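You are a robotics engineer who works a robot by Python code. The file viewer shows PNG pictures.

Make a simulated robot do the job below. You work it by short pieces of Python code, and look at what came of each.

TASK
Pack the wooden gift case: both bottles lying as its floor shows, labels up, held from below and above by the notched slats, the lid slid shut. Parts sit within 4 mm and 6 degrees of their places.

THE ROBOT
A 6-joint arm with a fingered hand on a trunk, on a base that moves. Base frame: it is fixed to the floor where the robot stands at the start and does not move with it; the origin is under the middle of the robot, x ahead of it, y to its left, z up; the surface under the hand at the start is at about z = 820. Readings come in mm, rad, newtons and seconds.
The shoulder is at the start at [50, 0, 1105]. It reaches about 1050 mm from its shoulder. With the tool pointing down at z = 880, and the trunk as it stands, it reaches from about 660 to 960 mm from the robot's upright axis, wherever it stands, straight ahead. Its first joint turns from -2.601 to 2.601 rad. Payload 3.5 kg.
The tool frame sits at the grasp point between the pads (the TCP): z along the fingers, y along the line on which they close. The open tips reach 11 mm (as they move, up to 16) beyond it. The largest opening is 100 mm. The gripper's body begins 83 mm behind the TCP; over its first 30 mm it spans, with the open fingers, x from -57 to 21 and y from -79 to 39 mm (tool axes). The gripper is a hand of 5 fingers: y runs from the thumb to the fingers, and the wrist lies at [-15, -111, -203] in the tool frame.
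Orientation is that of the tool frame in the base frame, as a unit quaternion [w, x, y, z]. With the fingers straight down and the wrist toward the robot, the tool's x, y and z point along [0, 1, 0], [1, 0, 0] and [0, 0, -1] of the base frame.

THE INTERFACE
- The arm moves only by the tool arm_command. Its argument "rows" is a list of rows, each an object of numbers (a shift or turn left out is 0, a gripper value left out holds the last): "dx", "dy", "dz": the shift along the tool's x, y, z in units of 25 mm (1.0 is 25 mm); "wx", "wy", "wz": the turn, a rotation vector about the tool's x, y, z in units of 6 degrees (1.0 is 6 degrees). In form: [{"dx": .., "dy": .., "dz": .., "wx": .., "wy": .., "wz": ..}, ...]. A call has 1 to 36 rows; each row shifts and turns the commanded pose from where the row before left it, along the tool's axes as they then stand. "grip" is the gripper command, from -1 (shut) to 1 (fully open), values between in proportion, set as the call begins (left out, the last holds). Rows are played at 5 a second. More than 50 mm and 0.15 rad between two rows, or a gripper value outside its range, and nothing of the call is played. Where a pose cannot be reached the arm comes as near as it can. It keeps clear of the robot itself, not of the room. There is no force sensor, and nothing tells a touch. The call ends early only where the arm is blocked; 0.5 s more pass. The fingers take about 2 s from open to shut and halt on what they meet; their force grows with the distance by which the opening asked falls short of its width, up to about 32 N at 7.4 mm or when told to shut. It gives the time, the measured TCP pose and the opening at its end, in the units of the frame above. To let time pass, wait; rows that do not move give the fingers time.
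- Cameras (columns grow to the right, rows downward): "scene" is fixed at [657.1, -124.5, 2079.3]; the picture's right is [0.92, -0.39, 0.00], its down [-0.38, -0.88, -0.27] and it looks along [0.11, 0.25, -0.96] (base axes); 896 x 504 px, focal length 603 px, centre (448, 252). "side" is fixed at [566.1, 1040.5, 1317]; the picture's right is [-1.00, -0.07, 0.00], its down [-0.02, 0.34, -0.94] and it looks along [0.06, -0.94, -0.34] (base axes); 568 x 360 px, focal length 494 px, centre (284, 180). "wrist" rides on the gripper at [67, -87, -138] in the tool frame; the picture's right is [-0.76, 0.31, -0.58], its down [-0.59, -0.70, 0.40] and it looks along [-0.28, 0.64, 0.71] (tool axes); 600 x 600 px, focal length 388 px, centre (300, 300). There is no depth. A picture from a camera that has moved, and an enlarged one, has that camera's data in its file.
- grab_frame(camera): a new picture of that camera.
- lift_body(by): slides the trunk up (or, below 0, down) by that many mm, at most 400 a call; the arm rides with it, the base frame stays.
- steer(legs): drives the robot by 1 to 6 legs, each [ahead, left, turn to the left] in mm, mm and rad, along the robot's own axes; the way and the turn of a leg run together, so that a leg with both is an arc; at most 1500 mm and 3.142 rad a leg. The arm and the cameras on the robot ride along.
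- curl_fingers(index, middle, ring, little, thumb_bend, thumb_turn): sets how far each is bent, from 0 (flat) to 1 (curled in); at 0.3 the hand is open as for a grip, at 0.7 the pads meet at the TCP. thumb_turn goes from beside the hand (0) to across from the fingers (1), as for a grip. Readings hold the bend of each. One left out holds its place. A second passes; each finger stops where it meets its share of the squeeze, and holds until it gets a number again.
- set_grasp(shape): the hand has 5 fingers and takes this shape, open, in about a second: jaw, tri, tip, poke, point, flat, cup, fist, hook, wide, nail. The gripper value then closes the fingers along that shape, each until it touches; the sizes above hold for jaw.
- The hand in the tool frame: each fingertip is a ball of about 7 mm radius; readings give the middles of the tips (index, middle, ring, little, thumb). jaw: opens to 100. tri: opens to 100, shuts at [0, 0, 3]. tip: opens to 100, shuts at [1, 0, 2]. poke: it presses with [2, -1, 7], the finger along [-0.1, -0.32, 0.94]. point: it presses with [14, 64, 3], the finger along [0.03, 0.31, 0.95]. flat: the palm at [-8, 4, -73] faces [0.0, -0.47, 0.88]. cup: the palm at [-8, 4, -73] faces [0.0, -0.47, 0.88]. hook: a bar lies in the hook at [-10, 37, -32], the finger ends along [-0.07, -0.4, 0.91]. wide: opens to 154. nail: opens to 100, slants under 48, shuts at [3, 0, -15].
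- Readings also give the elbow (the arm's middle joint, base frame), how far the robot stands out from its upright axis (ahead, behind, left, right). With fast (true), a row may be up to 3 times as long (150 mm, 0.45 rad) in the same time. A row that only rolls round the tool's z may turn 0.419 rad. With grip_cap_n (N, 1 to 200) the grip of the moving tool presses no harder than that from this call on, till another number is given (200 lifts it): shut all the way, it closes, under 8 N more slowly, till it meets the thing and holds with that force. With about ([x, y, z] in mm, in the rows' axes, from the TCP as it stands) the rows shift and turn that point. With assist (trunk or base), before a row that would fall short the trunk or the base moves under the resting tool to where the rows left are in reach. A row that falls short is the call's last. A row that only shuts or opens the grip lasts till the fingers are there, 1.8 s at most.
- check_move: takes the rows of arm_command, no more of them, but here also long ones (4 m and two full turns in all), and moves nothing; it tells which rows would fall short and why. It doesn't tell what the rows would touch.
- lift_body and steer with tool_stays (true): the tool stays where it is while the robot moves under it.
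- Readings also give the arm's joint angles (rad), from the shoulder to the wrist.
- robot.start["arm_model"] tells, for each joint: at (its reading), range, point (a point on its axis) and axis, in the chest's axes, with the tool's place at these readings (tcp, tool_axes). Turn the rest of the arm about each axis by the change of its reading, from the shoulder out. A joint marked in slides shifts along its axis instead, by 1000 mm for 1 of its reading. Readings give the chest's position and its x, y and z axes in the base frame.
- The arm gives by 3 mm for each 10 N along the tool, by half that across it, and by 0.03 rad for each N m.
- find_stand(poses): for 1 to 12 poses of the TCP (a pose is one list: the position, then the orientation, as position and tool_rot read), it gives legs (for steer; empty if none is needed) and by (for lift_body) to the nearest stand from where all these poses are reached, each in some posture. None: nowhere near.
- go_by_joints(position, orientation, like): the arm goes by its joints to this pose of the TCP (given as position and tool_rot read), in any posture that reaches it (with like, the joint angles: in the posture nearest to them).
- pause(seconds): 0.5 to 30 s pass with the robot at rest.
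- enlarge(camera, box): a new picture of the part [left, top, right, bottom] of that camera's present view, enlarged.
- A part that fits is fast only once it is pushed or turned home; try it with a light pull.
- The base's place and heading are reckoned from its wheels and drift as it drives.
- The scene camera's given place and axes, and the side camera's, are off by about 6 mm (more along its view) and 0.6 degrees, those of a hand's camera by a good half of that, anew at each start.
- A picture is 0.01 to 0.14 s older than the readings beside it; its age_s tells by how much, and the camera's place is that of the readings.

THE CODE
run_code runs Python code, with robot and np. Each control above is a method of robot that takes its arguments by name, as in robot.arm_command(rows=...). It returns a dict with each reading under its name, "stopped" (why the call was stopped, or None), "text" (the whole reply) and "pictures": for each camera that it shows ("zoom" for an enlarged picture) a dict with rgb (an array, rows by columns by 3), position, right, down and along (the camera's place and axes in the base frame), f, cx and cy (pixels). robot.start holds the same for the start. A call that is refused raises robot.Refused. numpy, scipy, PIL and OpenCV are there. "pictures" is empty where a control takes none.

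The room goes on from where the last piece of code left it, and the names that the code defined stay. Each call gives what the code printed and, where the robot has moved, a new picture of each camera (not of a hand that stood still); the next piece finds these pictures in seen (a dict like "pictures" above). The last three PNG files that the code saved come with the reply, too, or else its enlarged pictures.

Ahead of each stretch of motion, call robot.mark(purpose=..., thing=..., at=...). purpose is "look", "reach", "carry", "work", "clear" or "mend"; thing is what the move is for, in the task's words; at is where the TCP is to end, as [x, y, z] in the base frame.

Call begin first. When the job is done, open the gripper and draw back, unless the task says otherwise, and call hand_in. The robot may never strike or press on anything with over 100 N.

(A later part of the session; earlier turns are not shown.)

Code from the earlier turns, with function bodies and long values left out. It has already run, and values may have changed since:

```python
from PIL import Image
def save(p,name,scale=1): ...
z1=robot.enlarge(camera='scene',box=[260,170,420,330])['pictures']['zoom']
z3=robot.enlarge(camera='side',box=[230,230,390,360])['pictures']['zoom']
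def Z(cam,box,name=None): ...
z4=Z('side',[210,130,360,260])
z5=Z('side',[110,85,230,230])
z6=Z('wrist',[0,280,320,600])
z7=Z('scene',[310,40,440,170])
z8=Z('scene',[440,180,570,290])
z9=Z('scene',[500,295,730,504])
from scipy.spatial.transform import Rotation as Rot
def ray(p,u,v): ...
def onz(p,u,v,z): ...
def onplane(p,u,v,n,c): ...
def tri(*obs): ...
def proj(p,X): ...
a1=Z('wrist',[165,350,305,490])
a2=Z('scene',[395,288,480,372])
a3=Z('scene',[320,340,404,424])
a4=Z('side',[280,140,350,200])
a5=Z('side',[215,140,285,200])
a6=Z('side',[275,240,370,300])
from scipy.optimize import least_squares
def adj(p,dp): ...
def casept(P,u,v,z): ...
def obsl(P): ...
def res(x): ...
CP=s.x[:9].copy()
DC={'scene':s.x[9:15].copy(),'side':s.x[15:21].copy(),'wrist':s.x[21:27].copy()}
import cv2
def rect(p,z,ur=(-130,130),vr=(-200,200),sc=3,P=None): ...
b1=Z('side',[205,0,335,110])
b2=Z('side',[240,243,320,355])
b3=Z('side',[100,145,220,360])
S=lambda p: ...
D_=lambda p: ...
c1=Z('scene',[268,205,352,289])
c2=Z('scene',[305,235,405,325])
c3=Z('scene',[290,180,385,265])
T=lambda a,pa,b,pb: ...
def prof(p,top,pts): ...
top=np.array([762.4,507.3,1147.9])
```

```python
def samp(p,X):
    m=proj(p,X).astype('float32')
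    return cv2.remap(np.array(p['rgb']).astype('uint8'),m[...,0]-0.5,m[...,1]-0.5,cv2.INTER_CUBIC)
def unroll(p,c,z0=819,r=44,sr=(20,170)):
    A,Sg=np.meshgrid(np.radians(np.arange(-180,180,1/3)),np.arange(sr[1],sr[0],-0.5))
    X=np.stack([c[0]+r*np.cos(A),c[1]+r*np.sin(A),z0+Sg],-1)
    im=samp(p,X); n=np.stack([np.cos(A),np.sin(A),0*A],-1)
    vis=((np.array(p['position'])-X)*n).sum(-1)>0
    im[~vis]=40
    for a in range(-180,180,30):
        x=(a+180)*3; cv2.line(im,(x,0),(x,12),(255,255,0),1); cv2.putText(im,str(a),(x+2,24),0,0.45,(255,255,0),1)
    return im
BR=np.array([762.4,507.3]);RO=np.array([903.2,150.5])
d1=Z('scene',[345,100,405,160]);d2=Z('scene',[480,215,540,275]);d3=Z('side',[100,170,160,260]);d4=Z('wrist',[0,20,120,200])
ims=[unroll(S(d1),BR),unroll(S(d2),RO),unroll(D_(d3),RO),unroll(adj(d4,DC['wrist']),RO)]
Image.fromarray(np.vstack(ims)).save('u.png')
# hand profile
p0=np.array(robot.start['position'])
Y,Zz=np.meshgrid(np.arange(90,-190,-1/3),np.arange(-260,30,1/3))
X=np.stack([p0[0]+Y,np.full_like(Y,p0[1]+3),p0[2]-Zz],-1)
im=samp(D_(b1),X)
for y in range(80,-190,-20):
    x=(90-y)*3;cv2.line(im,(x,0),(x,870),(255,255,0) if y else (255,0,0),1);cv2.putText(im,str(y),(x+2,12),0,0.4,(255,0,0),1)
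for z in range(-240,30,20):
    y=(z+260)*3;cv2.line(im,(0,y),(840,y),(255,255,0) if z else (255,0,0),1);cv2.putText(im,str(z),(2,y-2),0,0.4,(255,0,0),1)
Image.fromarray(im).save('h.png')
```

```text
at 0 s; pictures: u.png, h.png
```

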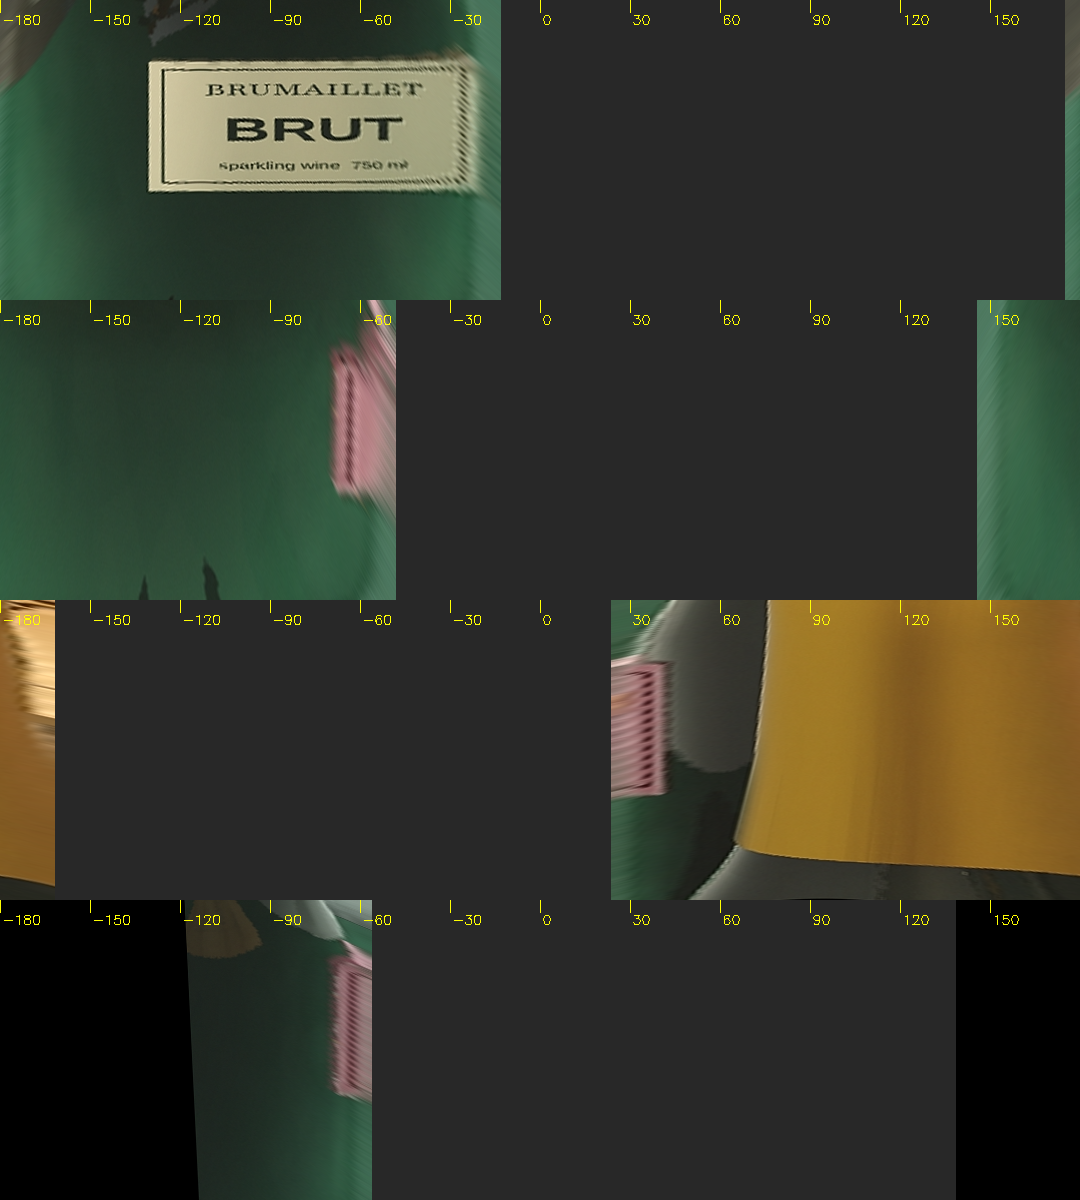

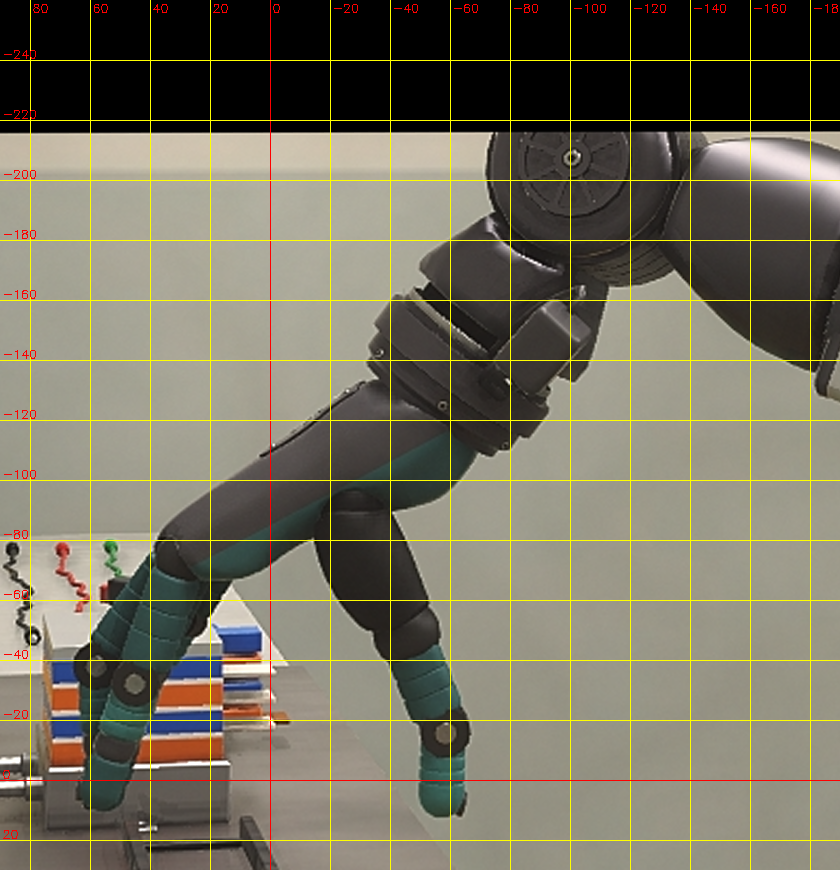

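```python
from scipy.spatial.transform import Slerp
from scipy.interpolate import CubicSpline
AM=robot.start['arm_model']
ST={'r':robot.start}
def q2R(q): return Rot.from_quat([q[1],q[2],q[3],q[0]]).as_matrix()
def R2q(R):
    q=Rot.from_matrix(R).as_quat(); return [float(q[3]),float(q[0]),float(q[1]),float(q[2])]
def cur(): return np.array(ST['r']['position'],float),q2R(ST['r']['tool_rot'])
def Rz(a): return Rot.from_euler('z',a,degrees=True).as_matrix()
def Rax(ax,a): ax=np.array(ax,float);return Rot.from_rotvec(ax/np.linalg.norm(ax)*np.radians(a)).as_matrix()
R0=np.array([[0,1,0],[1,0,0],[0,0,-1.]])
def Rdown(az): return Rz(az)@R0   # az = azimuth of tool y
def FK(q):
    R=np.eye(3);t=np.zeros(3)
    for i in range(7):
        ax=np.array(AM['axis'][i]);d=q[i]-AM['at'][i]
        if np.linalg.norm(ax)<.5: continue
        ax=ax/np.linalg.norm(ax)
        if AM['slides'][i]: Ri=np.eye(3);ti=ax*d*1000
        else:
            Ri=Rot.from_rotvec(ax*d).as_matrix();pt=np.array(AM['point'][i]);ti=pt-Ri@pt
        t=R@ti+t;R=R@Ri
    return R@np.array(AM['tcp'])+t,R@np.array(AM['tool_axes']).T
IDX=[0,1,3,4,5,6]
def IK(p,R,chest,q0):
    q=np.array(q0,float)
    def f(x):
        q[IDX]=x;a,B=FK(q);return np.r_[(a+chest-p)/200,Rot.from_matrix(B@R.T).as_rotvec()]
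    s=least_squares(f,q[IDX].copy());q[IDX]=s.x
    return q.copy(),np.abs(s.fun).max()
LO=np.array(AM['range'])[:,0];HI=np.array(AM['range'])[:,1]
def simik(poses,chest=None,q0=None,every=1,pr=True):
    chest=np.array(ST['r']['chest position']) if chest is None else np.array(chest,float)
    q=np.array(ST['r']['joint angles'] if q0 is None else q0,float);Q=[]
    for i,(p,R) in enumerate(poses):
        q,e=IK(p,R,chest,q);Q.append(q)
        bad=[j for j in IDX if q[j]<LO[j] or q[j]>HI[j]]
        if pr and (i%every==0 or bad or i==len(poses)-1):
            with np.printoptions(precision=2): print(i,np.round(p),q[IDX],'BAD '+str(bad) if bad or e>1e-3 else '')
    return np.array(Q)
def path(wps,start=None,step=40,rstep=0.13,blend=30,ease=True):
    """polyline through poses, corners rounded, sampled into rows"""
    P=[start or cur()]+list(wps)
    ps=[];qs=[]
    for (a,A),(b,B) in zip(P[:-1],P[1:]):
        w=Rot.from_matrix(A.T@B).as_rotvec()
        n=max(1,int(np.ceil(max(np.linalg.norm(np.array(b)-a),np.linalg.norm(w)*step/rstep))))
        for k in range(n):
            ps.append(a+(np.array(b)-np.array(a))*k/n);qs.append(Rot.from_matrix(A@Rot.from_rotvec(w*k/n).as_matrix()).as_quat())
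    ps.append(np.array(P[-1][0],float));qs.append(Rot.from_matrix(P[-1][1]).as_quat())
    ps=np.array(ps);qs=np.array(qs)
    for i in range(1,len(qs)):
        if qs[i]@qs[i-1]<0: qs[i]*=-1
    N=len(ps);X=np.hstack([ps,qs]);Y=X.copy()
    for i in range(N):
        h=min(blend,i,N-1-i);Y[i]=X[i-h:i+h+1].mean(0)
    L=N-1
    n=max(1,int(np.ceil(L/step)))
    if ease and L>12:
        n=max(2,int(np.ceil(L/step+1.5)));sp=np.ones(n);sp[0]=.5;sp[-1]=.35
        if n>3: sp[-2]=.7
        ts=np.cumsum(sp)/sp.sum()*L
    else: ts=np.arange(1,n+1)/n*L
    out=[]
    for t in ts:
        y=np.array([np.interp(t,np.arange(N),Y[:,j]) for j in range(7)])
        out.append((y[:3],Rot.from_quat(y[3:]).as_matrix()))
    return out
def torows(poses,start=None):
    a,A=start or cur();rows=[]
    for b,B in poses:
        d=A.T@(b-a)/25;w=np.degrees(Rot.from_matrix(A.T@B).as_rotvec())/6
        rows.append(dict(zip(['dx','dy','dz','wx','wy','wz'],map(float,np.r_[d,w]))));a,A=b,B
    return rows
LOG=[]
def keep(r,tgt=None):
    ST['r']=r;LOG.append(r)
    p,R=cur();msg='t=%.1f pos %s gap %s stopped %s'%(r['time'],p,r['finger_gap'],r['stopped'])
    if tgt is not None: msg+=' err %s roterr(deg) %s'%(p-tgt[0],np.round(np.degrees(Rot.from_matrix(R@tgt[1].T).as_rotvec()),2).tolist())
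    print(msg);print('  q',r['joint angles'],'chest',r['chest position']);return r
def play(poses,**kw):
    rows=torows(poses)
    for i in range(0,len(rows),36):
        r=robot.arm_command(rows=rows[i:i+36],**kw);kw.pop('grip',None)
        keep(r,poses[min(i+35,len(poses)-1)])
        if r['stopped']: print(r['text']);break
    return r
def go(wps,step=40,rstep=0.13,blend=30,ease=True,**kw): return play(path(wps,None,step,rstep,blend,ease),**kw)
def G(mm): return mm/50-1
TH=CP[2];U=np.array([np.cos(TH),np.sin(TH),0]);V=np.array([-np.sin(TH),np.cos(TH),0]);UP=np.array([0,0,1.])
def C(u,v,z): return casept(CP,u,v,z)
s1=np.array([526.6,270.7,877.3]);s3=np.array([608.4,290.0,877.1])
ch=np.array([-70.5,0.9,1104.7])
st=(cur()[0]+[-70,0,0],cur()[1])
pp=path([(s1+[0,0,70],Rdown(12.9)),(s1+[0,0,-7],Rdown(12.9)),(s1+[0,0,130],Rdown(12.9)),(C(12,100,1010),Rdown(104.5)),(C(12,100,873),Rdown(104.5)),(C(12,100,1000),Rdown(104.5)),(s3+[0,0,70],Rdown(12.9)),(s3+[0,0,130],Rdown(12.9)),(C(-12,-100,1010),Rdown(-75.5)),(C(-12,-100,873),Rdown(-75.5))],start=st)
Q=simik(pp,ch,every=4)
```

```text
0 [ 652. -129. 1101.] [ 0.25  1.9   0.13  0.16 -1.28 -0.26] 
4 [ 607.   13. 1046.] [ 0.02  1.84  0.06  0.07 -1.2  -0.11] 
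8 [563. 156. 991.] [-0.25  1.75  0.02 -0.06 -1.11  0.1 ] 
12 [527. 271. 916.] [-0.48  1.6   0.02 -0.19 -0.98  0.31] 
16 [527. 270. 984.] [-0.48  1.73  0.02 -0.17 -1.11  0.28] 
20 [ 559.  198. 1008.] [-0.23  1.77  0.04  0.28 -1.19 -0.47] 
24 [ 596.  112. 1009.] [-0.01  1.75  0.12  0.59 -1.49 -1.15] 
28 [ 634.   27. 1010.] [ 0.12  1.73  0.22  0.65 -1.85 -1.68] 
32 [642.   7. 892.] [ 0.14  1.56  0.23  0.61 -1.79 -1.9 ] 
36 [641.  18. 997.] [ 0.13  1.71  0.23  0.64 -1.87 -1.75] 
40 [630. 109. 981.] [ 0.    1.7   0.15  0.61 -1.48 -1.24] 
44 [619. 201. 964.] [-0.2   1.68  0.1   0.34 -1.12 -0.59] 
48 [609. 287. 958.] [-0.44  1.67  0.1  -0.14 -1.03  0.22] 
52 [ 621.  187. 1008.] [-0.33  1.76  0.09 -0.28 -1.17  0.47] 
56 [ 641.   29. 1009.] [-0.14  1.76  0.1  -0.44 -1.28  0.77] 
60 [ 661. -129. 1010.] [ 0.06  1.74  0.15 -0.56 -1.41  1.05] 
64 [ 669. -193.  915.] [ 0.14  1.59  0.17 -0.61 -1.36  1.24] 
66 [ 669. -193.  873.] [ 0.14  1.53  0.17 -0.62 -1.3   1.28]
at 0 s; pictures: none, as the robot has not moved
```

```python
robot.mark(purpose='reach',thing='first lower slat',at=[526.6,270.7,870])
r=keep(robot.steer(legs=[[-70,0,0]]));print(r['robot x, y, heading'])
r=keep(robot.set_grasp(shape='tri'));print(r['fingertips'],r['bend'])
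r=go([(s1+[0,0,55],Rdown(12.9))],step=45,grip=G(22));print(r['text'])
```

```text
t=1.4 pos [ 655.3 -147.  1109.3] gap 99.9 stopped None
  q [0.279, 1.908, 0.0, 0.145, 0.173, -1.283, -0.274] chest [-71.6, -0.9, 1105.6]
[-69.9, -2.9, 0.001]
t=2.3 pos [ 655.6 -147.1 1108.8] gap 99.8 stopped None
  q [0.279, 1.906, 0.0, 0.145, 0.173, -1.283, -0.274] chest [-72.3, -0.0, 1104.1]
[[8.6, 55.1, -0.3], [-8.8, 57.4, 4.0], [-24.3, -15.4, -35.1], [-34.9, -13.3, -42.4], [0.3, -58.2, 2.8]] [0.31, 0.3, 0.9, 0.92, 0.29, 0.98]
t=5.8 pos [525.5 273.2 931.1] gap 20.4 stopped None err [-1.1  2.5 -1.2] roterr(deg) [-0.04, 0.32, 0.01]
  q [-0.48, 1.634, 0.0, 0.021, -0.176, -1.016, 0.298] chest [-72.9, 0.2, 1104.0]
time: 5.8
position: [525.5, 273.2, 931.1]
tool_rot: [-0.002, 0.623, 0.782, -0.002]
finger_gap: 20.4
shape: tri
bend: [0.6, 0.61, 0.94, 0.95, 0.61, 1.0]
fingertips: [[7.3, 17.5, 4.0], [-9.4, 17.6, 4.5], [-23.0, -16.0, -41.1], [-33.2, -15.9, -47.8], [1.1, -20.2, 3.3]]
joint angles: [-0.48, 1.634, 0.0, 0.021, -0.176, -1.016, 0.298]
elbow: [334.4, 186.3, 1130.9]
joints allow a turn about the tool's z of: [1.745, -1.396]
trunk travel left (down, up): [-600.0, 110.0]
robot x, y, heading: [-69.6, -2.9, 0.001]
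stands out: [653.0, 327.0, 332.0, 310.0]
chest position: [-72.9, 0.2, 1104.0]
chest axes: [[1.0, 0.0002, 0.0008], [-0.0002, 1.0, -0.0012], [-0.0008, 0.0012, 1.0]]
at 6 s; pictures: scene, wrist, side
```

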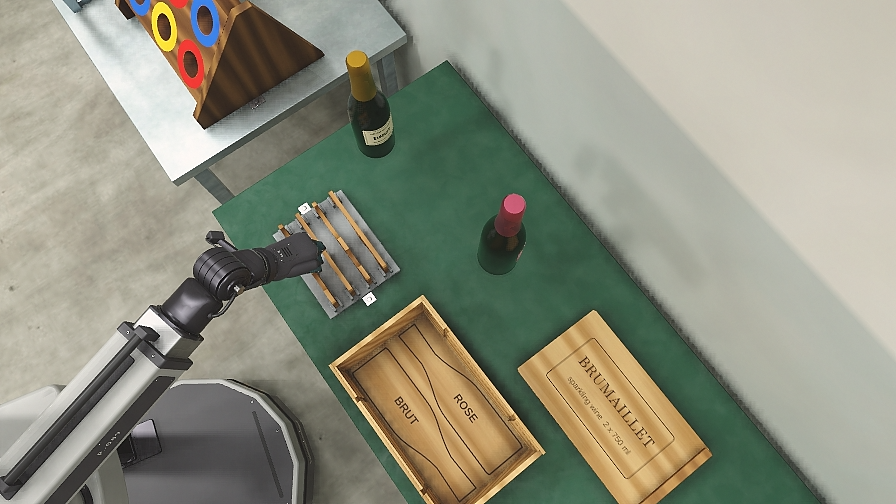

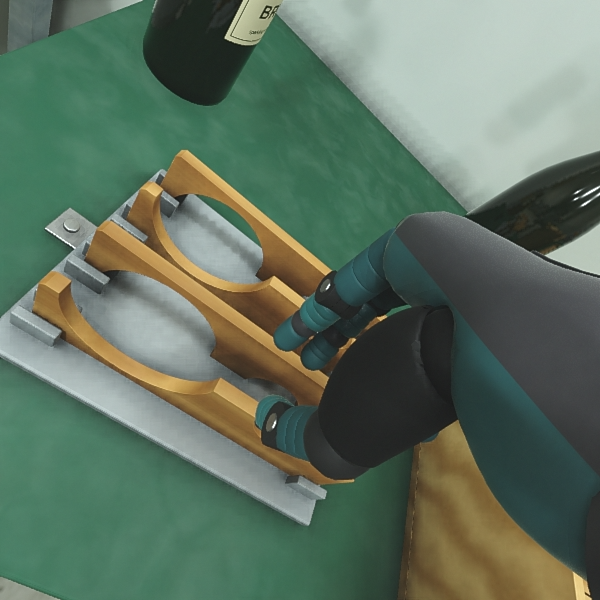

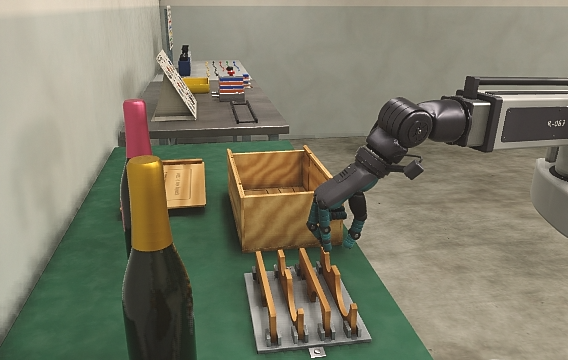

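```python
e1=Z('wrist',[0,140,300,440]);e2=Z('wrist',[180,270,420,540]);e3=Z('side',[285,190,375,280])
print({k:v for k,v in seen['wrist'].items() if k!='rgb'})
```

```text
{'position': array([ 426.4,  316.4, 1069.2]), 'right': array([ 0.5, -0.7,  0.6]), 'down': array([-0.6, -0.7, -0.4]), 'along': array([ 0.7, -0.1, -0.7]), 'f': 387.8, 'cx': 300.0, 'cy': 300.0, 'age_s': 0.105}
at 6 s; pictures: 031_zoom.png, 032_zoom.png, 033_zoom.png
```

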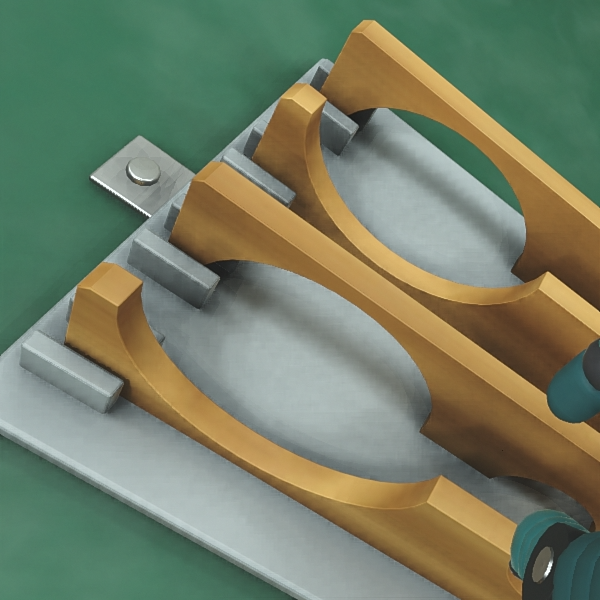

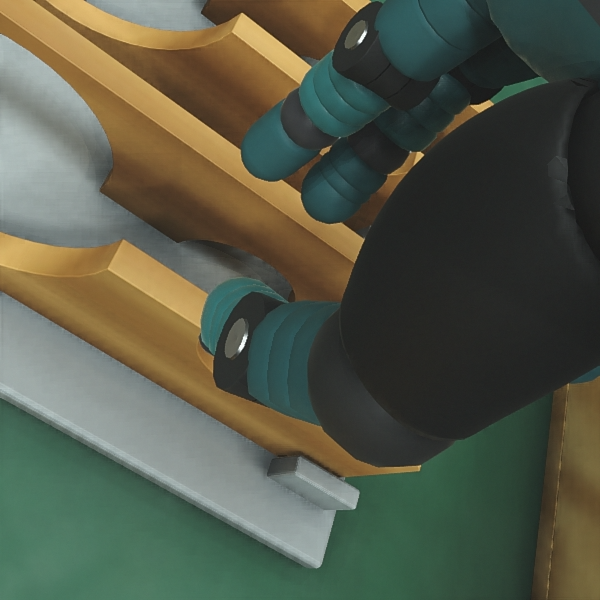

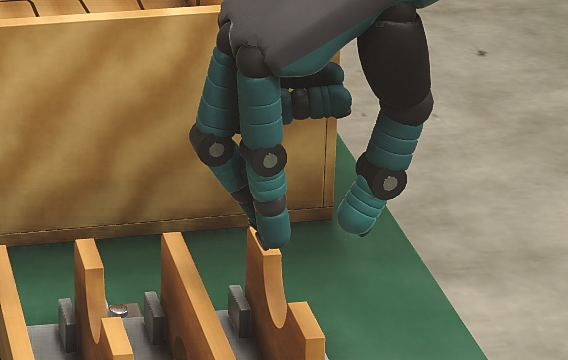

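```python
e4=Z('scene',[470,385,570,480]);e5=Z('scene',[385,420,500,504]);e6=Z('scene',[620,420,725,504])
```

```text
at 6 s; pictures: 034_zoom.png, 035_zoom.png, 036_zoom.png
```

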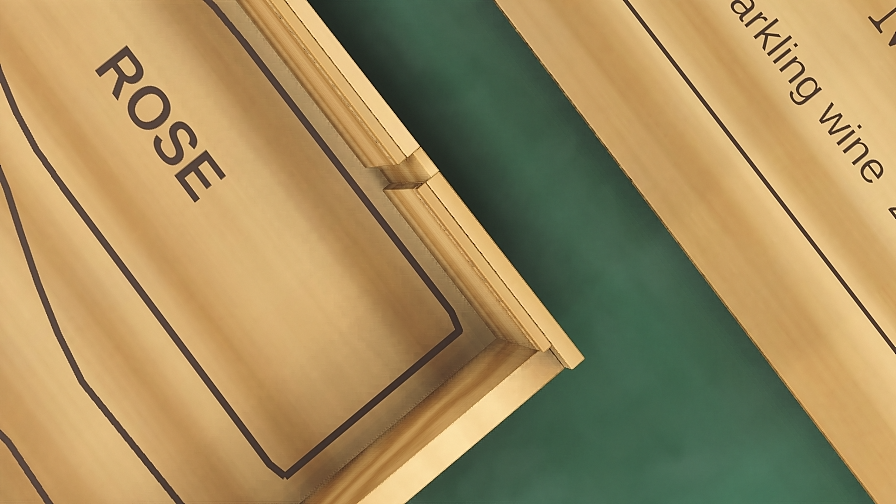

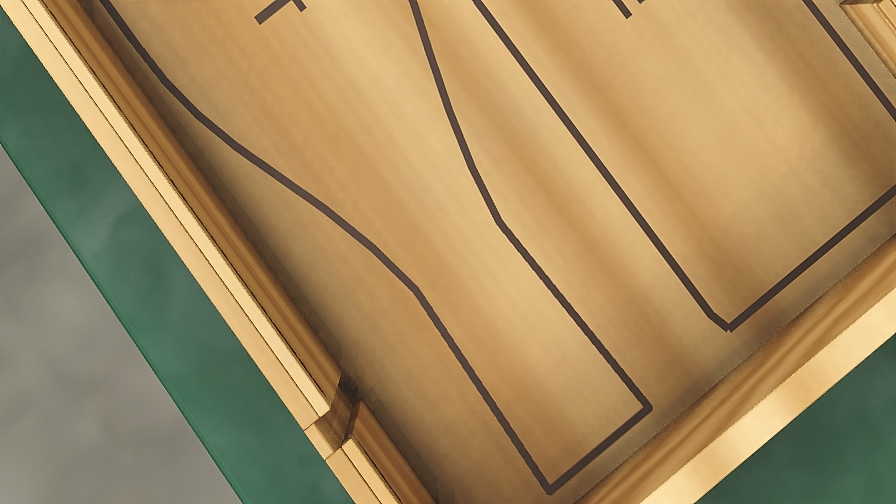

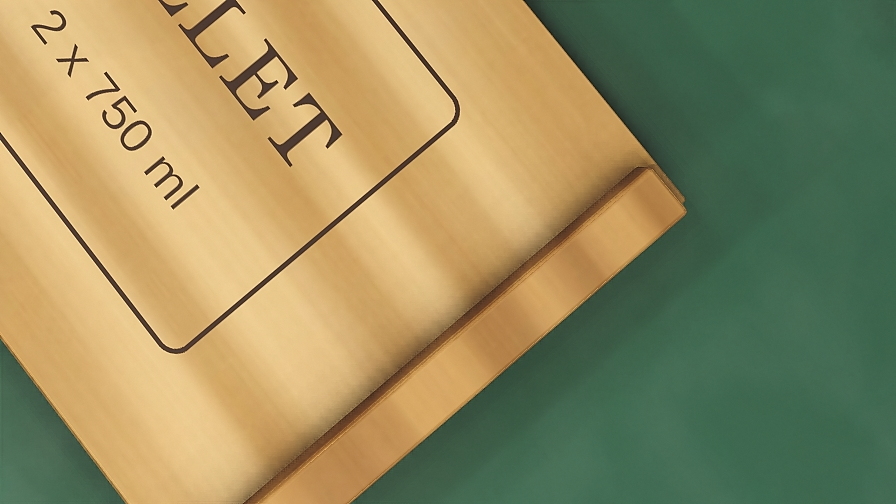

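```python
from scipy.sparse import lil_matrix
VIEWS={}   # wrist views: id -> (stand, tcp p, R)
def addview(k,stand,r=None):
    r=r or ST['r'];VIEWS[k]=(stand,np.array(r['position'],float),q2R(r['tool_rot']))
addview('w0',0,robot.start);addview('w1',1)
OBS=[]  # (cam or view id, pic, px, name, sigma)
def ob(cam,p,name,px,sg=1.5): OBS.append((cam,{k:v for k,v in p.items() if k!='rgb'},np.array(px,float),name,sg))
CN=['cx','cy','th','W','L','H','g','gw','zt']
def cp(name,P):
    # 'C:su:kind:sv:zkind'
    _,su,kind,sv,zk=name.split(':');su=float(su);sv=float(sv)
    v={'L':P[4],'go':P[6]+P[7],'gi':P[6]-P[7]}[kind]*sv
    return casept(P,su*P[3],v,{'H':P[5],'t':P[8]}[zk])
for cam,p,px,n in [('scene',a2,(361,40),'C:1:L:1:H'),('scene',a3,(248,153),'C:-1:L:1:H'),('scene',e4,(584,359),'C:1:L:-1:H'),
 ('side',a5,(228,347),'C:1:L:1:H'),('side',a4,(461,306),'C:-1:L:1:H'),('side',a5,(146,53),'C:1:L:-1:H'),('side',a4,(229,30),'C:-1:L:-1:H'),
 ('w0',a1,(571,222),'C:1:L:-1:H'),('scene',a2,(508,230),'C:1:go:1:H'),('scene',a2,(527,256),'C:1:gi:1:H'),('scene',a3,(392,356),'C:-1:go:1:H'),('scene',a3,(413,383),'C:-1:gi:1:H'),
 ('w0',a1,(218,100),'C:1:gi:-1:H'),('w0',a1,(263,116),'C:1:go:-1:H'),('side',a5,(206,268),'C:1:go:1:H'),('side',a5,(162,108),'C:1:gi:-1:H'),
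 ('side',a4,(401,233),'C:-1:go:1:H'),('side',a4,(275,83),'C:-1:gi:-1:H'),('side',z4,(166,341),'C:1:L:1:t'),('side',z4,(442,317),'C:-1:L:1:t'),
 ('scene',e4,(420,147),'C:1:gi:-1:H'),('scene',e4,(440,172),'C:1:go:-1:H'),('scene',e5,(304,429),'C:-1:gi:-1:H'),('scene',e5,(325,458),'C:-1:go:-1:H')]: ob(cam,p,n,px)
def multi(name,*l,sg=1.5):
    for cam,p,px in l: ob(cam,p,name,px,sg)
multi('rk1',('scene',z1,(236,206)),('side',z3,(454,302)))
multi('rk2',('scene',z1,(451,62)),('side',z3,(136,335)))
multi('rk3',('scene',z1,(638,314)),('side',z3,(102,120)))
multi('rk4',('scene',c2,(313,468)),('w1',e2,(321,565)),sg=3)
multi('scr1',('scene',c3,(251,165)),('side',b2,(403,346)),('w1',e1,(143,169)))
multi('tab1',('scene',c3,(213,167)),('w1',e1,(90,177)))
multi('tab2',('scene',c3,(265,134)),('w1',e1,(140,135)))
multi('scr2',('scene',c2,(529,357)),('side',a6,(81,161)))
multi('btop',('scene',z7,(376,73)),('side',z5,(219,185)))
multi('rtop',('scene',z8,(490,108)),('side',z5,(195,39)))
multi('lidc',('scene',z9,(214,178)),('side',z5,(373,297)),('w0',z6,(267,78)),sg=3)
multi('s1a',('scene',c1,(408,343)),('side',a6,(390,206)),('w1',e1,(427,503)),('w1',e2,(107,270)))
multi('s1b',('scene',c1,(429,330)),('side',a6,(362,208)),('w1',e1,(441,475)),('w1',e2,(122,239)))
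multi('s1c',('scene',c1,(457,414)),('side',a6,(362,152)))
multi('s1d',('scene',c1,(477,402)),('side',a6,(335,155)))
multi('s3a',('scene',c1,(612,204)),('side',a6,(103,231)),('w1',e1,(539,289)))
multi('s3b',('scene',c1,(632,192)),('side',a6,(73,233)),('w1',e1,(547,271)))
multi('s3c',('scene',c1,(662,274)),('side',a6,(86,176)))
multi('s3d',('scene',c1,(681,260)),('side',a6,(56,178)))
TIPS={}
def tipob(view,i,cam,p,px,sg=2,r=None):
    r=r or ST['r'];n='T:%s:%d'%(view,i);TIPS[n]=(view,np.array(r['fingertips'][i]));ob(cam,p,n,px,sg)
tipob('w1',0,'side',e3,(273,231));tipob('w1',4,'side',e3,(356,216))
tipob('w1',0,'w1',e2,(270,152),3);tipob('w1',1,'w1',e2,(328,196),3)
PAR={'case':CP.copy(),'scene':DC['scene'].copy(),'side':DC['side'].copy(),'he':np.zeros(6)}
def standT(k,PP=None):
    PP=PP or PAR
    if k==0: return np.eye(3),np.zeros(3)
    d=PP['st%d'%k];R=Rot.from_rotvec([0,0,d[2]]).as_matrix();c=np.array([650,0,0.])
    return R,c-R@c+[d[0],d[1],0]
def toolW(k,PP=None):
    PP=PP or PAR;st,p,R=VIEWS[k];Rs,ts=standT(st,PP);n=PP.get('n'+k,np.zeros(6))
    return Rs@p+ts+n[:3],Rot.from_rotvec(n[3:]).as_matrix()@Rs@R
def cam(c,p,PP=None):
    PP=PP or PAR
    if c in('scene','side'): return adj(p,PP[c])
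    st,p0,Rr=VIEWS[c];pw,Rw=toolW(c,PP);he=PP['he'];Rh=Rot.from_rotvec(he[3:]).as_matrix();q=dict(p)
    q['position']=pw+Rw@(Rr.T@(np.array(p['position'])-p0)+he[:3])
    for k in('right','down','along'): q[k]=Rw@Rh@Rr.T@np.array(p[k])
    return q
def pt(n,PP=None):
    PP=PP or PAR
    if n.startswith('C:'): return cp(n,PP['case'])
    if n.startswith('T:'):
        v,x=TIPS[n];pw,Rw=toolW(v,PP);return pw+Rw@x
    return PP['p'+n]
STPRIOR={}
def BA(show=2.0):
    for k,(st,_,_) in VIEWS.items():
        PAR.setdefault('n'+k,np.zeros(6))
        if st: PAR.setdefault('st%d'%st,PAR.get('st%d'%(st-1),np.zeros(3)).copy())
    for n in set(o[3] for o in OBS):
        if n[:2] not in('C:','T:') and 'p'+n not in PAR: PAR['p'+n]=tri(*[(cam(o[0],o[1]),*o[2]) for o in OBS if o[3]==n])[0]
    keys=list(PAR);sz=[len(PAR[k]) for k in keys];off=np.r_[0,np.cumsum(sz)]
    sc=np.concatenate([{'case':np.r_[1,1,.002,np.ones(6)]}.get(k,np.r_[1,1,1,.002,.002,.002] if len(PAR[k])==6 else (np.r_[1,1,.002] if k.startswith('st') else np.ones(3))) for k in keys])
    def un(x): return {k:x[off[i]:off[i+1]] for i,k in enumerate(keys)}
    def f(x):
        PP=un(x);r=[];cache={}
        for c,p,px,n,sg in OBS:
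            kk=(c,p['f'],p['cx'],p['cy'])
            if kk not in cache: cache[kk]=cam(c,p,PP)
            r.append((proj(cache[kk],pt(n,PP))-px)/sg)
        for c,s in(('scene',1),('side',1),('he',.55)): r+= [PP[c][:3]/(4.5*s),PP[c][3:]/(0.007*s)]
        for k in keys:
            if k.startswith('nw'): r+=[PP[k][:3]/0.4,PP[k][3:]/0.0012]
            if k.startswith('st'):
                i=int(k[2:]);d=PP[k]-PP.get('st%d'%(i-1),np.zeros(3));r.append(d/np.array([4,4,.005]))
        r.append([(PP['case'][8]-820)/3])
        return np.concatenate(r)
    s=least_squares(f,np.concatenate([PAR[k] for k in keys]),x_scale=sc,loss='soft_l1',f_scale=2)
    PAR.update({k:v.copy() for k,v in un(s.x).items()})
    for i,o in enumerate(OBS):
        e=s.fun[2*i:2*i+2]
        if np.abs(e).max()>show: print('  big',o[0],o[3],e*o[4])
    with np.printoptions(precision=4):
        for k in keys:
            if k in('case','scene','side','he') or k.startswith('st'): print(k,PAR[k])
    print('rms',np.sqrt((s.fun[:2*len(OBS)]**2).mean()))
    CP[:]=PAR['case']
BA()
def toB(X,st): R,t=standT(st);return R.T@(np.array(X)-t)
for s_ in('s1','s3'):
    m=np.mean([PAR['p'+s_+c] for c in 'abcd'],0);print(s_,m,toB(m,1))
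print(PAR['nw0'],PAR['nw1'])
```

```text
case [655.5895 -91.2633   0.2524 109.5879 182.0652 945.0685  99.8612   5.1121 819.2736]
scene [ 3.0086  1.0434  0.988   0.0025 -0.0072 -0.0006]
side [-0.9155 -2.9748  0.4149 -0.0039  0.0019  0.001 ]
he [ 2.5947 -1.0641 -3.5917  0.0016  0.0007  0.0004]
st1 [ 1.0647 -0.3912 -0.0003]
rms 0.3475548700613864
s1 [526.7 272.1 878.4] [525.6 272.4 878.4]
s3 [608.4 291.5 878.2] [607.2 291.8 878.2]
[-0.  0.  0. -0.  0. -0.] [ 0. -0. -0.  0.  0.  0.]
at 6 s; pictures: none, as the robot has not moved
```

```python
tg=np.array([526.2,272.6,871.0])
r=go([(tg,Rdown(12.9))],step=25)
r=keep(robot.arm_command(rows=[{}],grip=-1,grip_cap_n=22));print(r['fingertips'],r['bend'])
f1=Z('side',[290,215,380,305]);f2=Z('wrist',[0,180,400,580])
```

```text
t=7.0 pos [525.4 270.3 870.9] gap 20.4 stopped None err [-0.8 -2.3 -0.1] roterr(deg) [-0.05, -0.25, 0.17]
  q [-0.478, 1.51, 0.0, 0.021, -0.195, -0.887, 0.325] chest [-72.9, 0.2, 1104.0]
t=8.5 pos [525.4 270.1 870.8] gap 7.0 stopped None
  q [-0.476, 1.51, 0.0, 0.021, -0.194, -0.885, 0.323] chest [-72.9, 0.2, 1104.0]
[[8.8, 7.7, 2.0], [-12.1, 8.4, 3.9], [-23.7, -17.5, -46.9], [-32.0, -18.2, -55.3], [0.4, -10.2, 3.4]] [0.7, 0.69, 0.97, 1.0, 0.68, 1.0]
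at 9 s; pictures: scene, wrist, side, 039_zoom.png, 040_zoom.png
```

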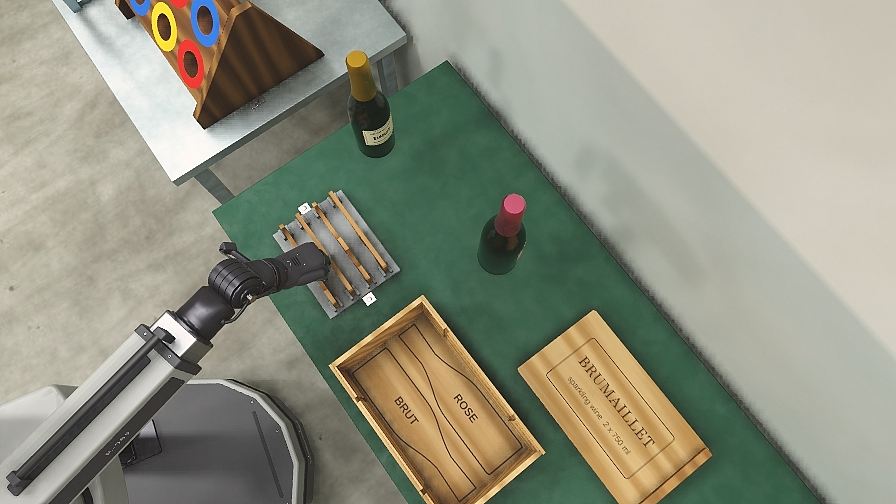

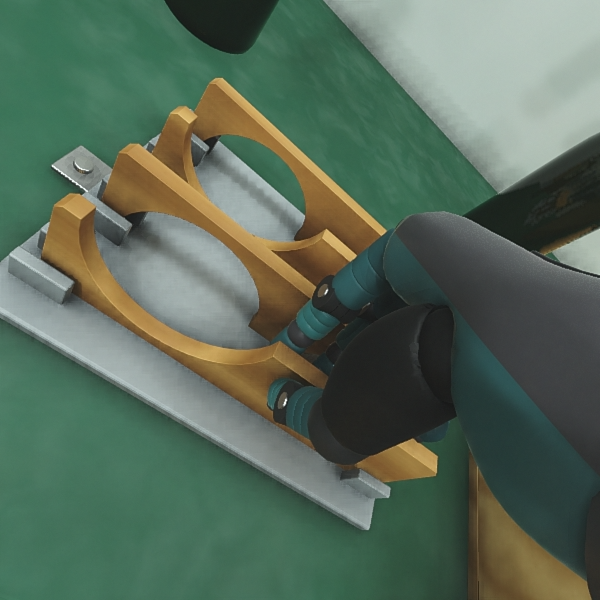

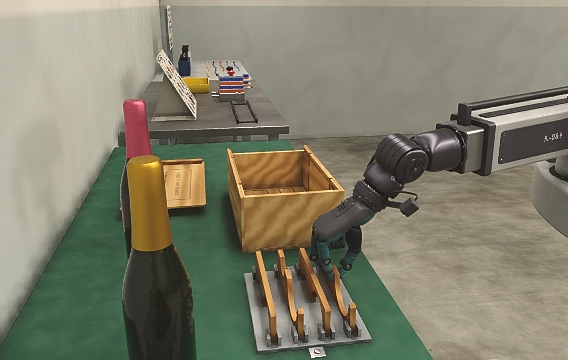

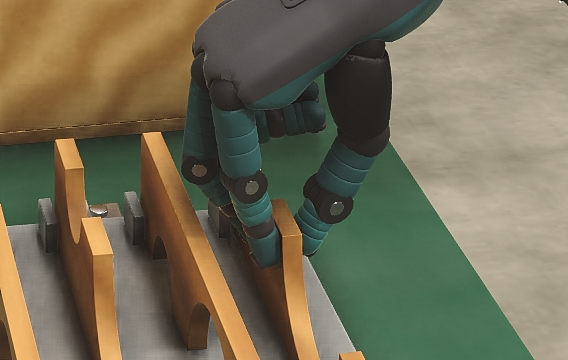

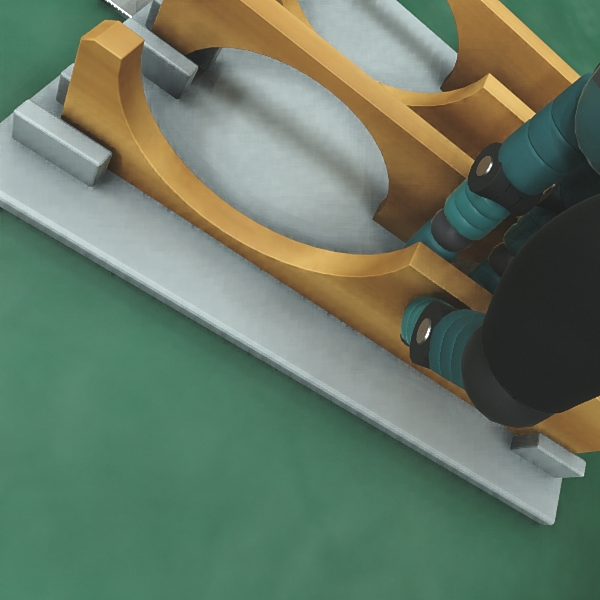

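```python
def W2B(p,R,st):
    Rs,ts=standT(st);return Rs.T@(np.array(p)-ts),Rs.T@R
AZ=np.degrees(CP[2])
p,R=cur()
tg=W2B(C(15.3,101.2,1003),Rdown(AZ+90),1)
robot.mark(purpose='carry',thing='first lower slat',at=W2B(C(15.3,101.2,874),R,1)[0].tolist())
pp=path([(p+[0,0,75],R),(p+[10,-25,150],Rdown(20)),(tg[0]+[0,0,22],tg[1]),tg],step=38,blend=20)
r=play(pp);print(r['fingertips'])
```

```text
t=12.2 pos [ 601.1  104.6 1024.2] gap 0.0 stopped None err [-43.   93.7  21.2] roterr(deg) [-0.1, -0.13, -34.4]
  q [0.009, 1.773, 0.0, 0.133, 0.602, -1.534, -1.182] chest [-72.8, 0.8, 1104.4]
[[8.0, 3.9, 0.9], [-11.2, -6.2, -1.1], [-22.3, -17.6, -49.9], [-31.8, -17.5, -57.2], [-1.7, 8.7, -1.8]]
at 12 s; pictures: scene, wrist, side
```

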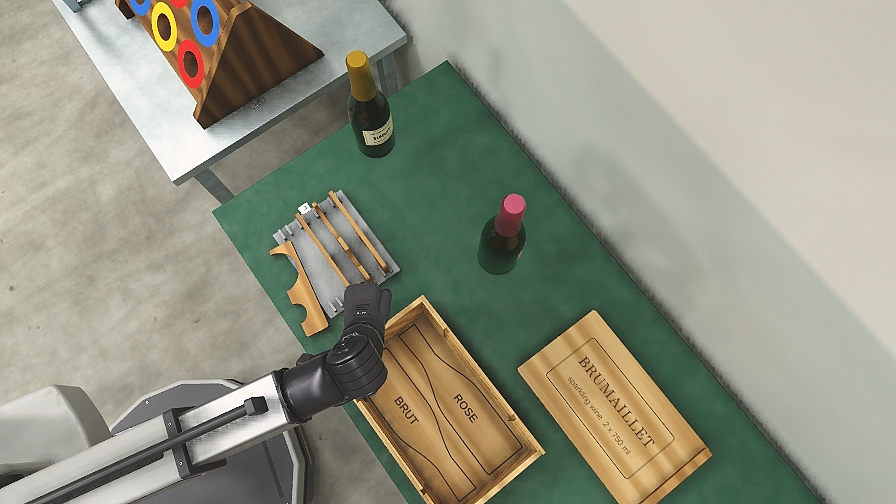

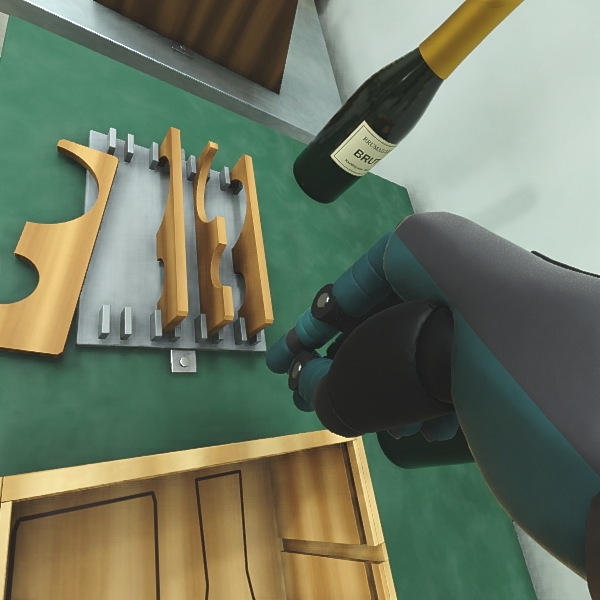

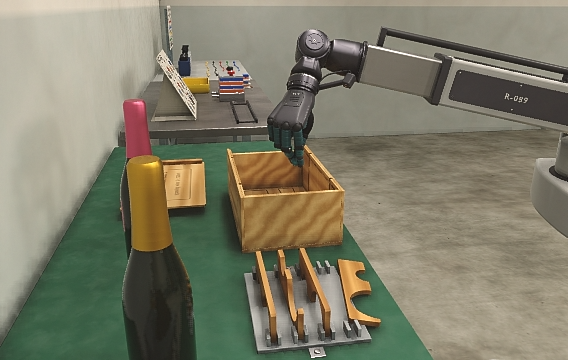

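```python
print(r['text'])
print(len(pp));rows=torows(pp,start=(p,R))
for x in rows: print({k:round(v,2) for k,v in x.items()})
g1=Z('scene',[255,230,365,345]);g2=Z('side',[320,245,410,345]);g3=Z('wrist',[0,120,260,380])
```

```text
time: 12.2
position: [601.1, 104.6, 1024.2]
tool_rot: [0.001, 0.173, 0.985, -0.001]
finger_gap: 0.0
shape: tri
bend: [0.71, 0.76, 0.99, 1.0, 0.71, 1.0]
fingertips: [[8.0, 3.9, 0.9], [-11.2, -6.2, -1.1], [-22.3, -17.6, -49.9], [-31.8, -17.5, -57.2], [-1.7, 8.7, -1.8]]
joint angles: [0.009, 1.773, 0.0, 0.133, 0.602, -1.534, -1.182]
elbow: [479.9, -6.8, 1207.1]
out of reach, approached as far as the arm can: row 12 (row 12: the arm would meet the robot's body; short by 7.0 mm and 0.035 rad)
joints allow a turn about the tool's z of: [2.967, 0.0]
trunk travel left (down, up): [-600.0, 110.0]
robot x, y, heading: [-69.6, -2.9, 0.001]
stands out: [739.0, 327.0, 310.0, 310.0]
chest position: [-72.8, 0.8, 1104.4]
chest axes: [[1.0, 0.0002, 0.0006], [-0.0002, 1.0, -0.0007], [-0.0006, 0.0007, 1.0]]
18
{'dx': -0.0, 'dy': 0.0, 'dz': -0.73, 'wx': 0.0, 'wy': -0.0, 'wz': 0.0}
{'dx': -0.0, 'dy': 0.01, 'dz': -1.47, 'wx': 0.0, 'wy': 0.0, 'wz': -0.0}
{'dx': -0.23, 'dy': 0.04, 'dz': -1.43, 'wx': 0.01, 'wy': 0.0, 'wz': -0.25}
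{'dx': -0.49, 'dy': 0.07, 'dz': -1.38, 'wx': 0.02, 'wy': 0.01, 'wz': -0.53}
{'dx': -0.61, 'dy': 0.06, 'dz': -0.95, 'wx': 0.01, 'wy': 0.01, 'wz': -0.74}
{'dx': -0.87, 'dy': 0.04, 'dz': -0.06, 'wx': 0.0, 'wy': 0.0, 'wz': -1.18}
{'dx': -0.88, 'dy': -0.07, 'dz': -0.01, 'wx': 0.0, 'wy': 0.0, 'wz': -1.2}
{'dx': -0.86, 'dy': -0.18, 'dz': -0.01, 'wx': 0.0, 'wy': 0.0, 'wz': -1.2}
{'dx': -0.83, 'dy': -0.28, 'dz': -0.01, 'wx': 0.0, 'wy': 0.0, 'wz': -1.2}
{'dx': -0.79, 'dy': -0.38, 'dz': -0.01, 'wx': 0.0, 'wy': 0.0, 'wz': -1.2}
{'dx': -0.74, 'dy': -0.48, 'dz': -0.01, 'wx': 0.0, 'wy': 0.0, 'wz': -1.2}
{'dx': -0.67, 'dy': -0.57, 'dz': -0.01, 'wx': 0.0, 'wy': 0.0, 'wz': -1.2}
{'dx': -0.59, 'dy': -0.65, 'dz': -0.01, 'wx': 0.0, 'wy': 0.0, 'wz': -1.2}
{'dx': -0.51, 'dy': -0.72, 'dz': -0.01, 'wx': 0.0, 'wy': 0.0, 'wz': -1.2}
{'dx': -0.41, 'dy': -0.78, 'dz': -0.01, 'wx': 0.0, 'wy': 0.0, 'wz': -1.2}
{'dx': -0.31, 'dy': -0.82, 'dz': -0.01, 'wx': 0.0, 'wy': 0.0, 'wz': -1.19}
{'dx': -0.09, 'dy': -0.38, 'dz': 0.37, 'wx': 0.0, 'wy': 0.0, 'wz': -0.54}
{'dx': -0.0, 'dy': -0.01, 'dz': 0.5, 'wx': 0.0, 'wy': 0.0, 'wz': -0.01}
at 14 s; pictures: 044_zoom.png, 045_zoom.png, 046_zoom.png
```

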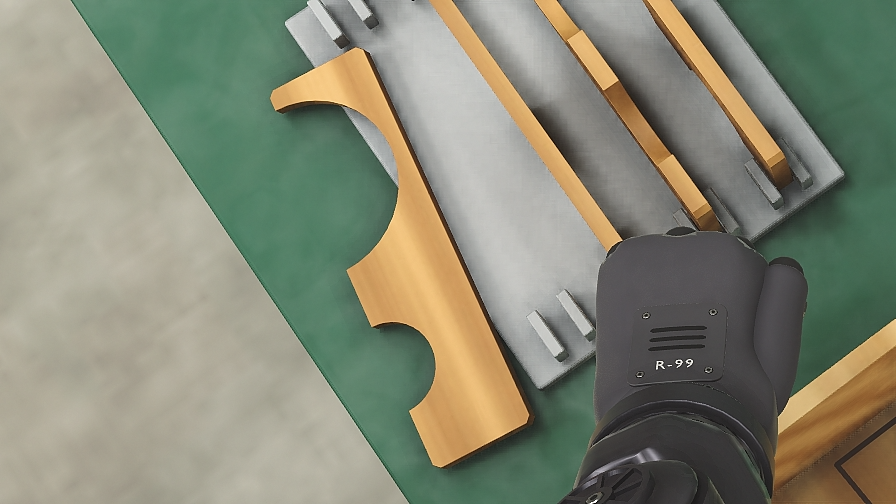

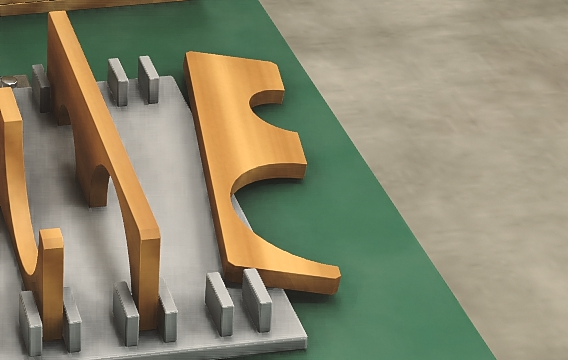

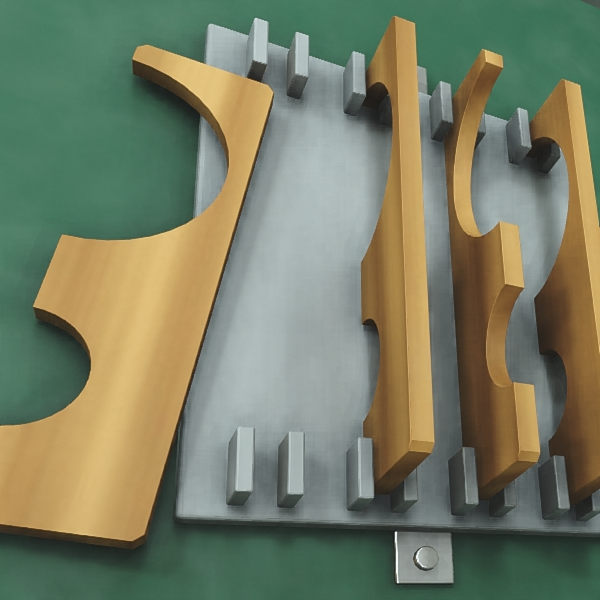

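```python
addview('w2',1)
h1=Z('wrist',[0,400,200,600]);h2=Z('wrist',[200,410,400,600]);h3=Z('wrist',[60,290,290,390])
multi('fa',('scene',g1,(347,270)),('side',g2,(307,164)),('w2',g3,(62,235)))
multi('fb',('scene',g1,(371,326)),('side',g2,(298,132)),('w2',g3,(34,307)))
multi('fc',('scene',g1,(409,412)),('side',g2,(284,90)))
multi('fd',('scene',g1,(278,110)),('side',g2,(339,268)),('w2',g3,(133,60)),sg=3)
multi('fe',('scene',g1,(369,54)),('side',g2,(224,262)),('w2',g3,(273,93)),sg=3)
multi('ff',('scene',g1,(530,415)),('side',g2,(186,54)),('w2',g3,(145,536)),sg=3)
multi('scr2',('w2',g3,(426,557)))
multi('s3a',('w2',g3,(500,223)));multi('s3b',('w2',g3,(518,224)));multi('s3c',('w2',g3,(504,284)));multi('s3d',('w2',g3,(524,286)))
multi('rk1',('w2',g3,(208,25)),sg=3);multi('rk4',('w2',g3,(176,518)),sg=3)
BA()
def uvz(X):
    d=np.array(X)-[CP[0],CP[1],0];c,s=np.cos(CP[2]),np.sin(CP[2]);return np.array([c*d[0]+s*d[1],-s*d[0]+c*d[1],d[2]])
for n in('fa','fb','fc','fd','fe','ff','rk1','rk4','tab1'): print(n,PAR['p'+n],uvz(PAR['p'+n]))
print('table edge',uvz(onz(cam('scene',g1),71,0,819.3)),uvz(onz(cam('scene',g1),407,503,819.3)))
```

```text
case [654.8441 -92.1991   0.2514 109.4894 181.9235 945.1329  99.7751   5.1078 819.4823]
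scene [ 2.7205  2.2268  0.2611  0.0007 -0.0067 -0.0016]
side [-0.2689 -5.085  -0.1301 -0.0041  0.0021 -0.0001]
he [ 3.0121 -0.444  -3.2143  0.0046 -0.0029  0.0039]
st1 [ 1.7258 -1.148   0.0002]
rms 0.3954687172525464
fa [459.9 254.6 829.8] [-102.6  384.4  829.8]
fb [461.7 223.9 829.3] [-108.5  354.2  829.3]
fc [464.3 178.2 827.7] [-117.3  309.3  827.7]
fd [454.9 343.3 831.4] [-85.3 471.5 831.4]
fe [506.  351.5 838.3] [-33.8 466.8 838.3]
ff [517.1 152.9 833.6] [-72.5 271.6 833.6]
rk1 [472.2 386.3 825.1] [-57.9 508.9 825.1]
rk4 [525.  164.7 825.3] [-61.9 281.1 825.3]
tab1 [543.  425.  822.6] [ 20.3 528.8 822.6]
table edge [-136.   587.   819.3] [-143.4  276.2  819.3]
at 17 s; pictures: 047_zoom.png, 048_zoom.png, 049_zoom.png
```

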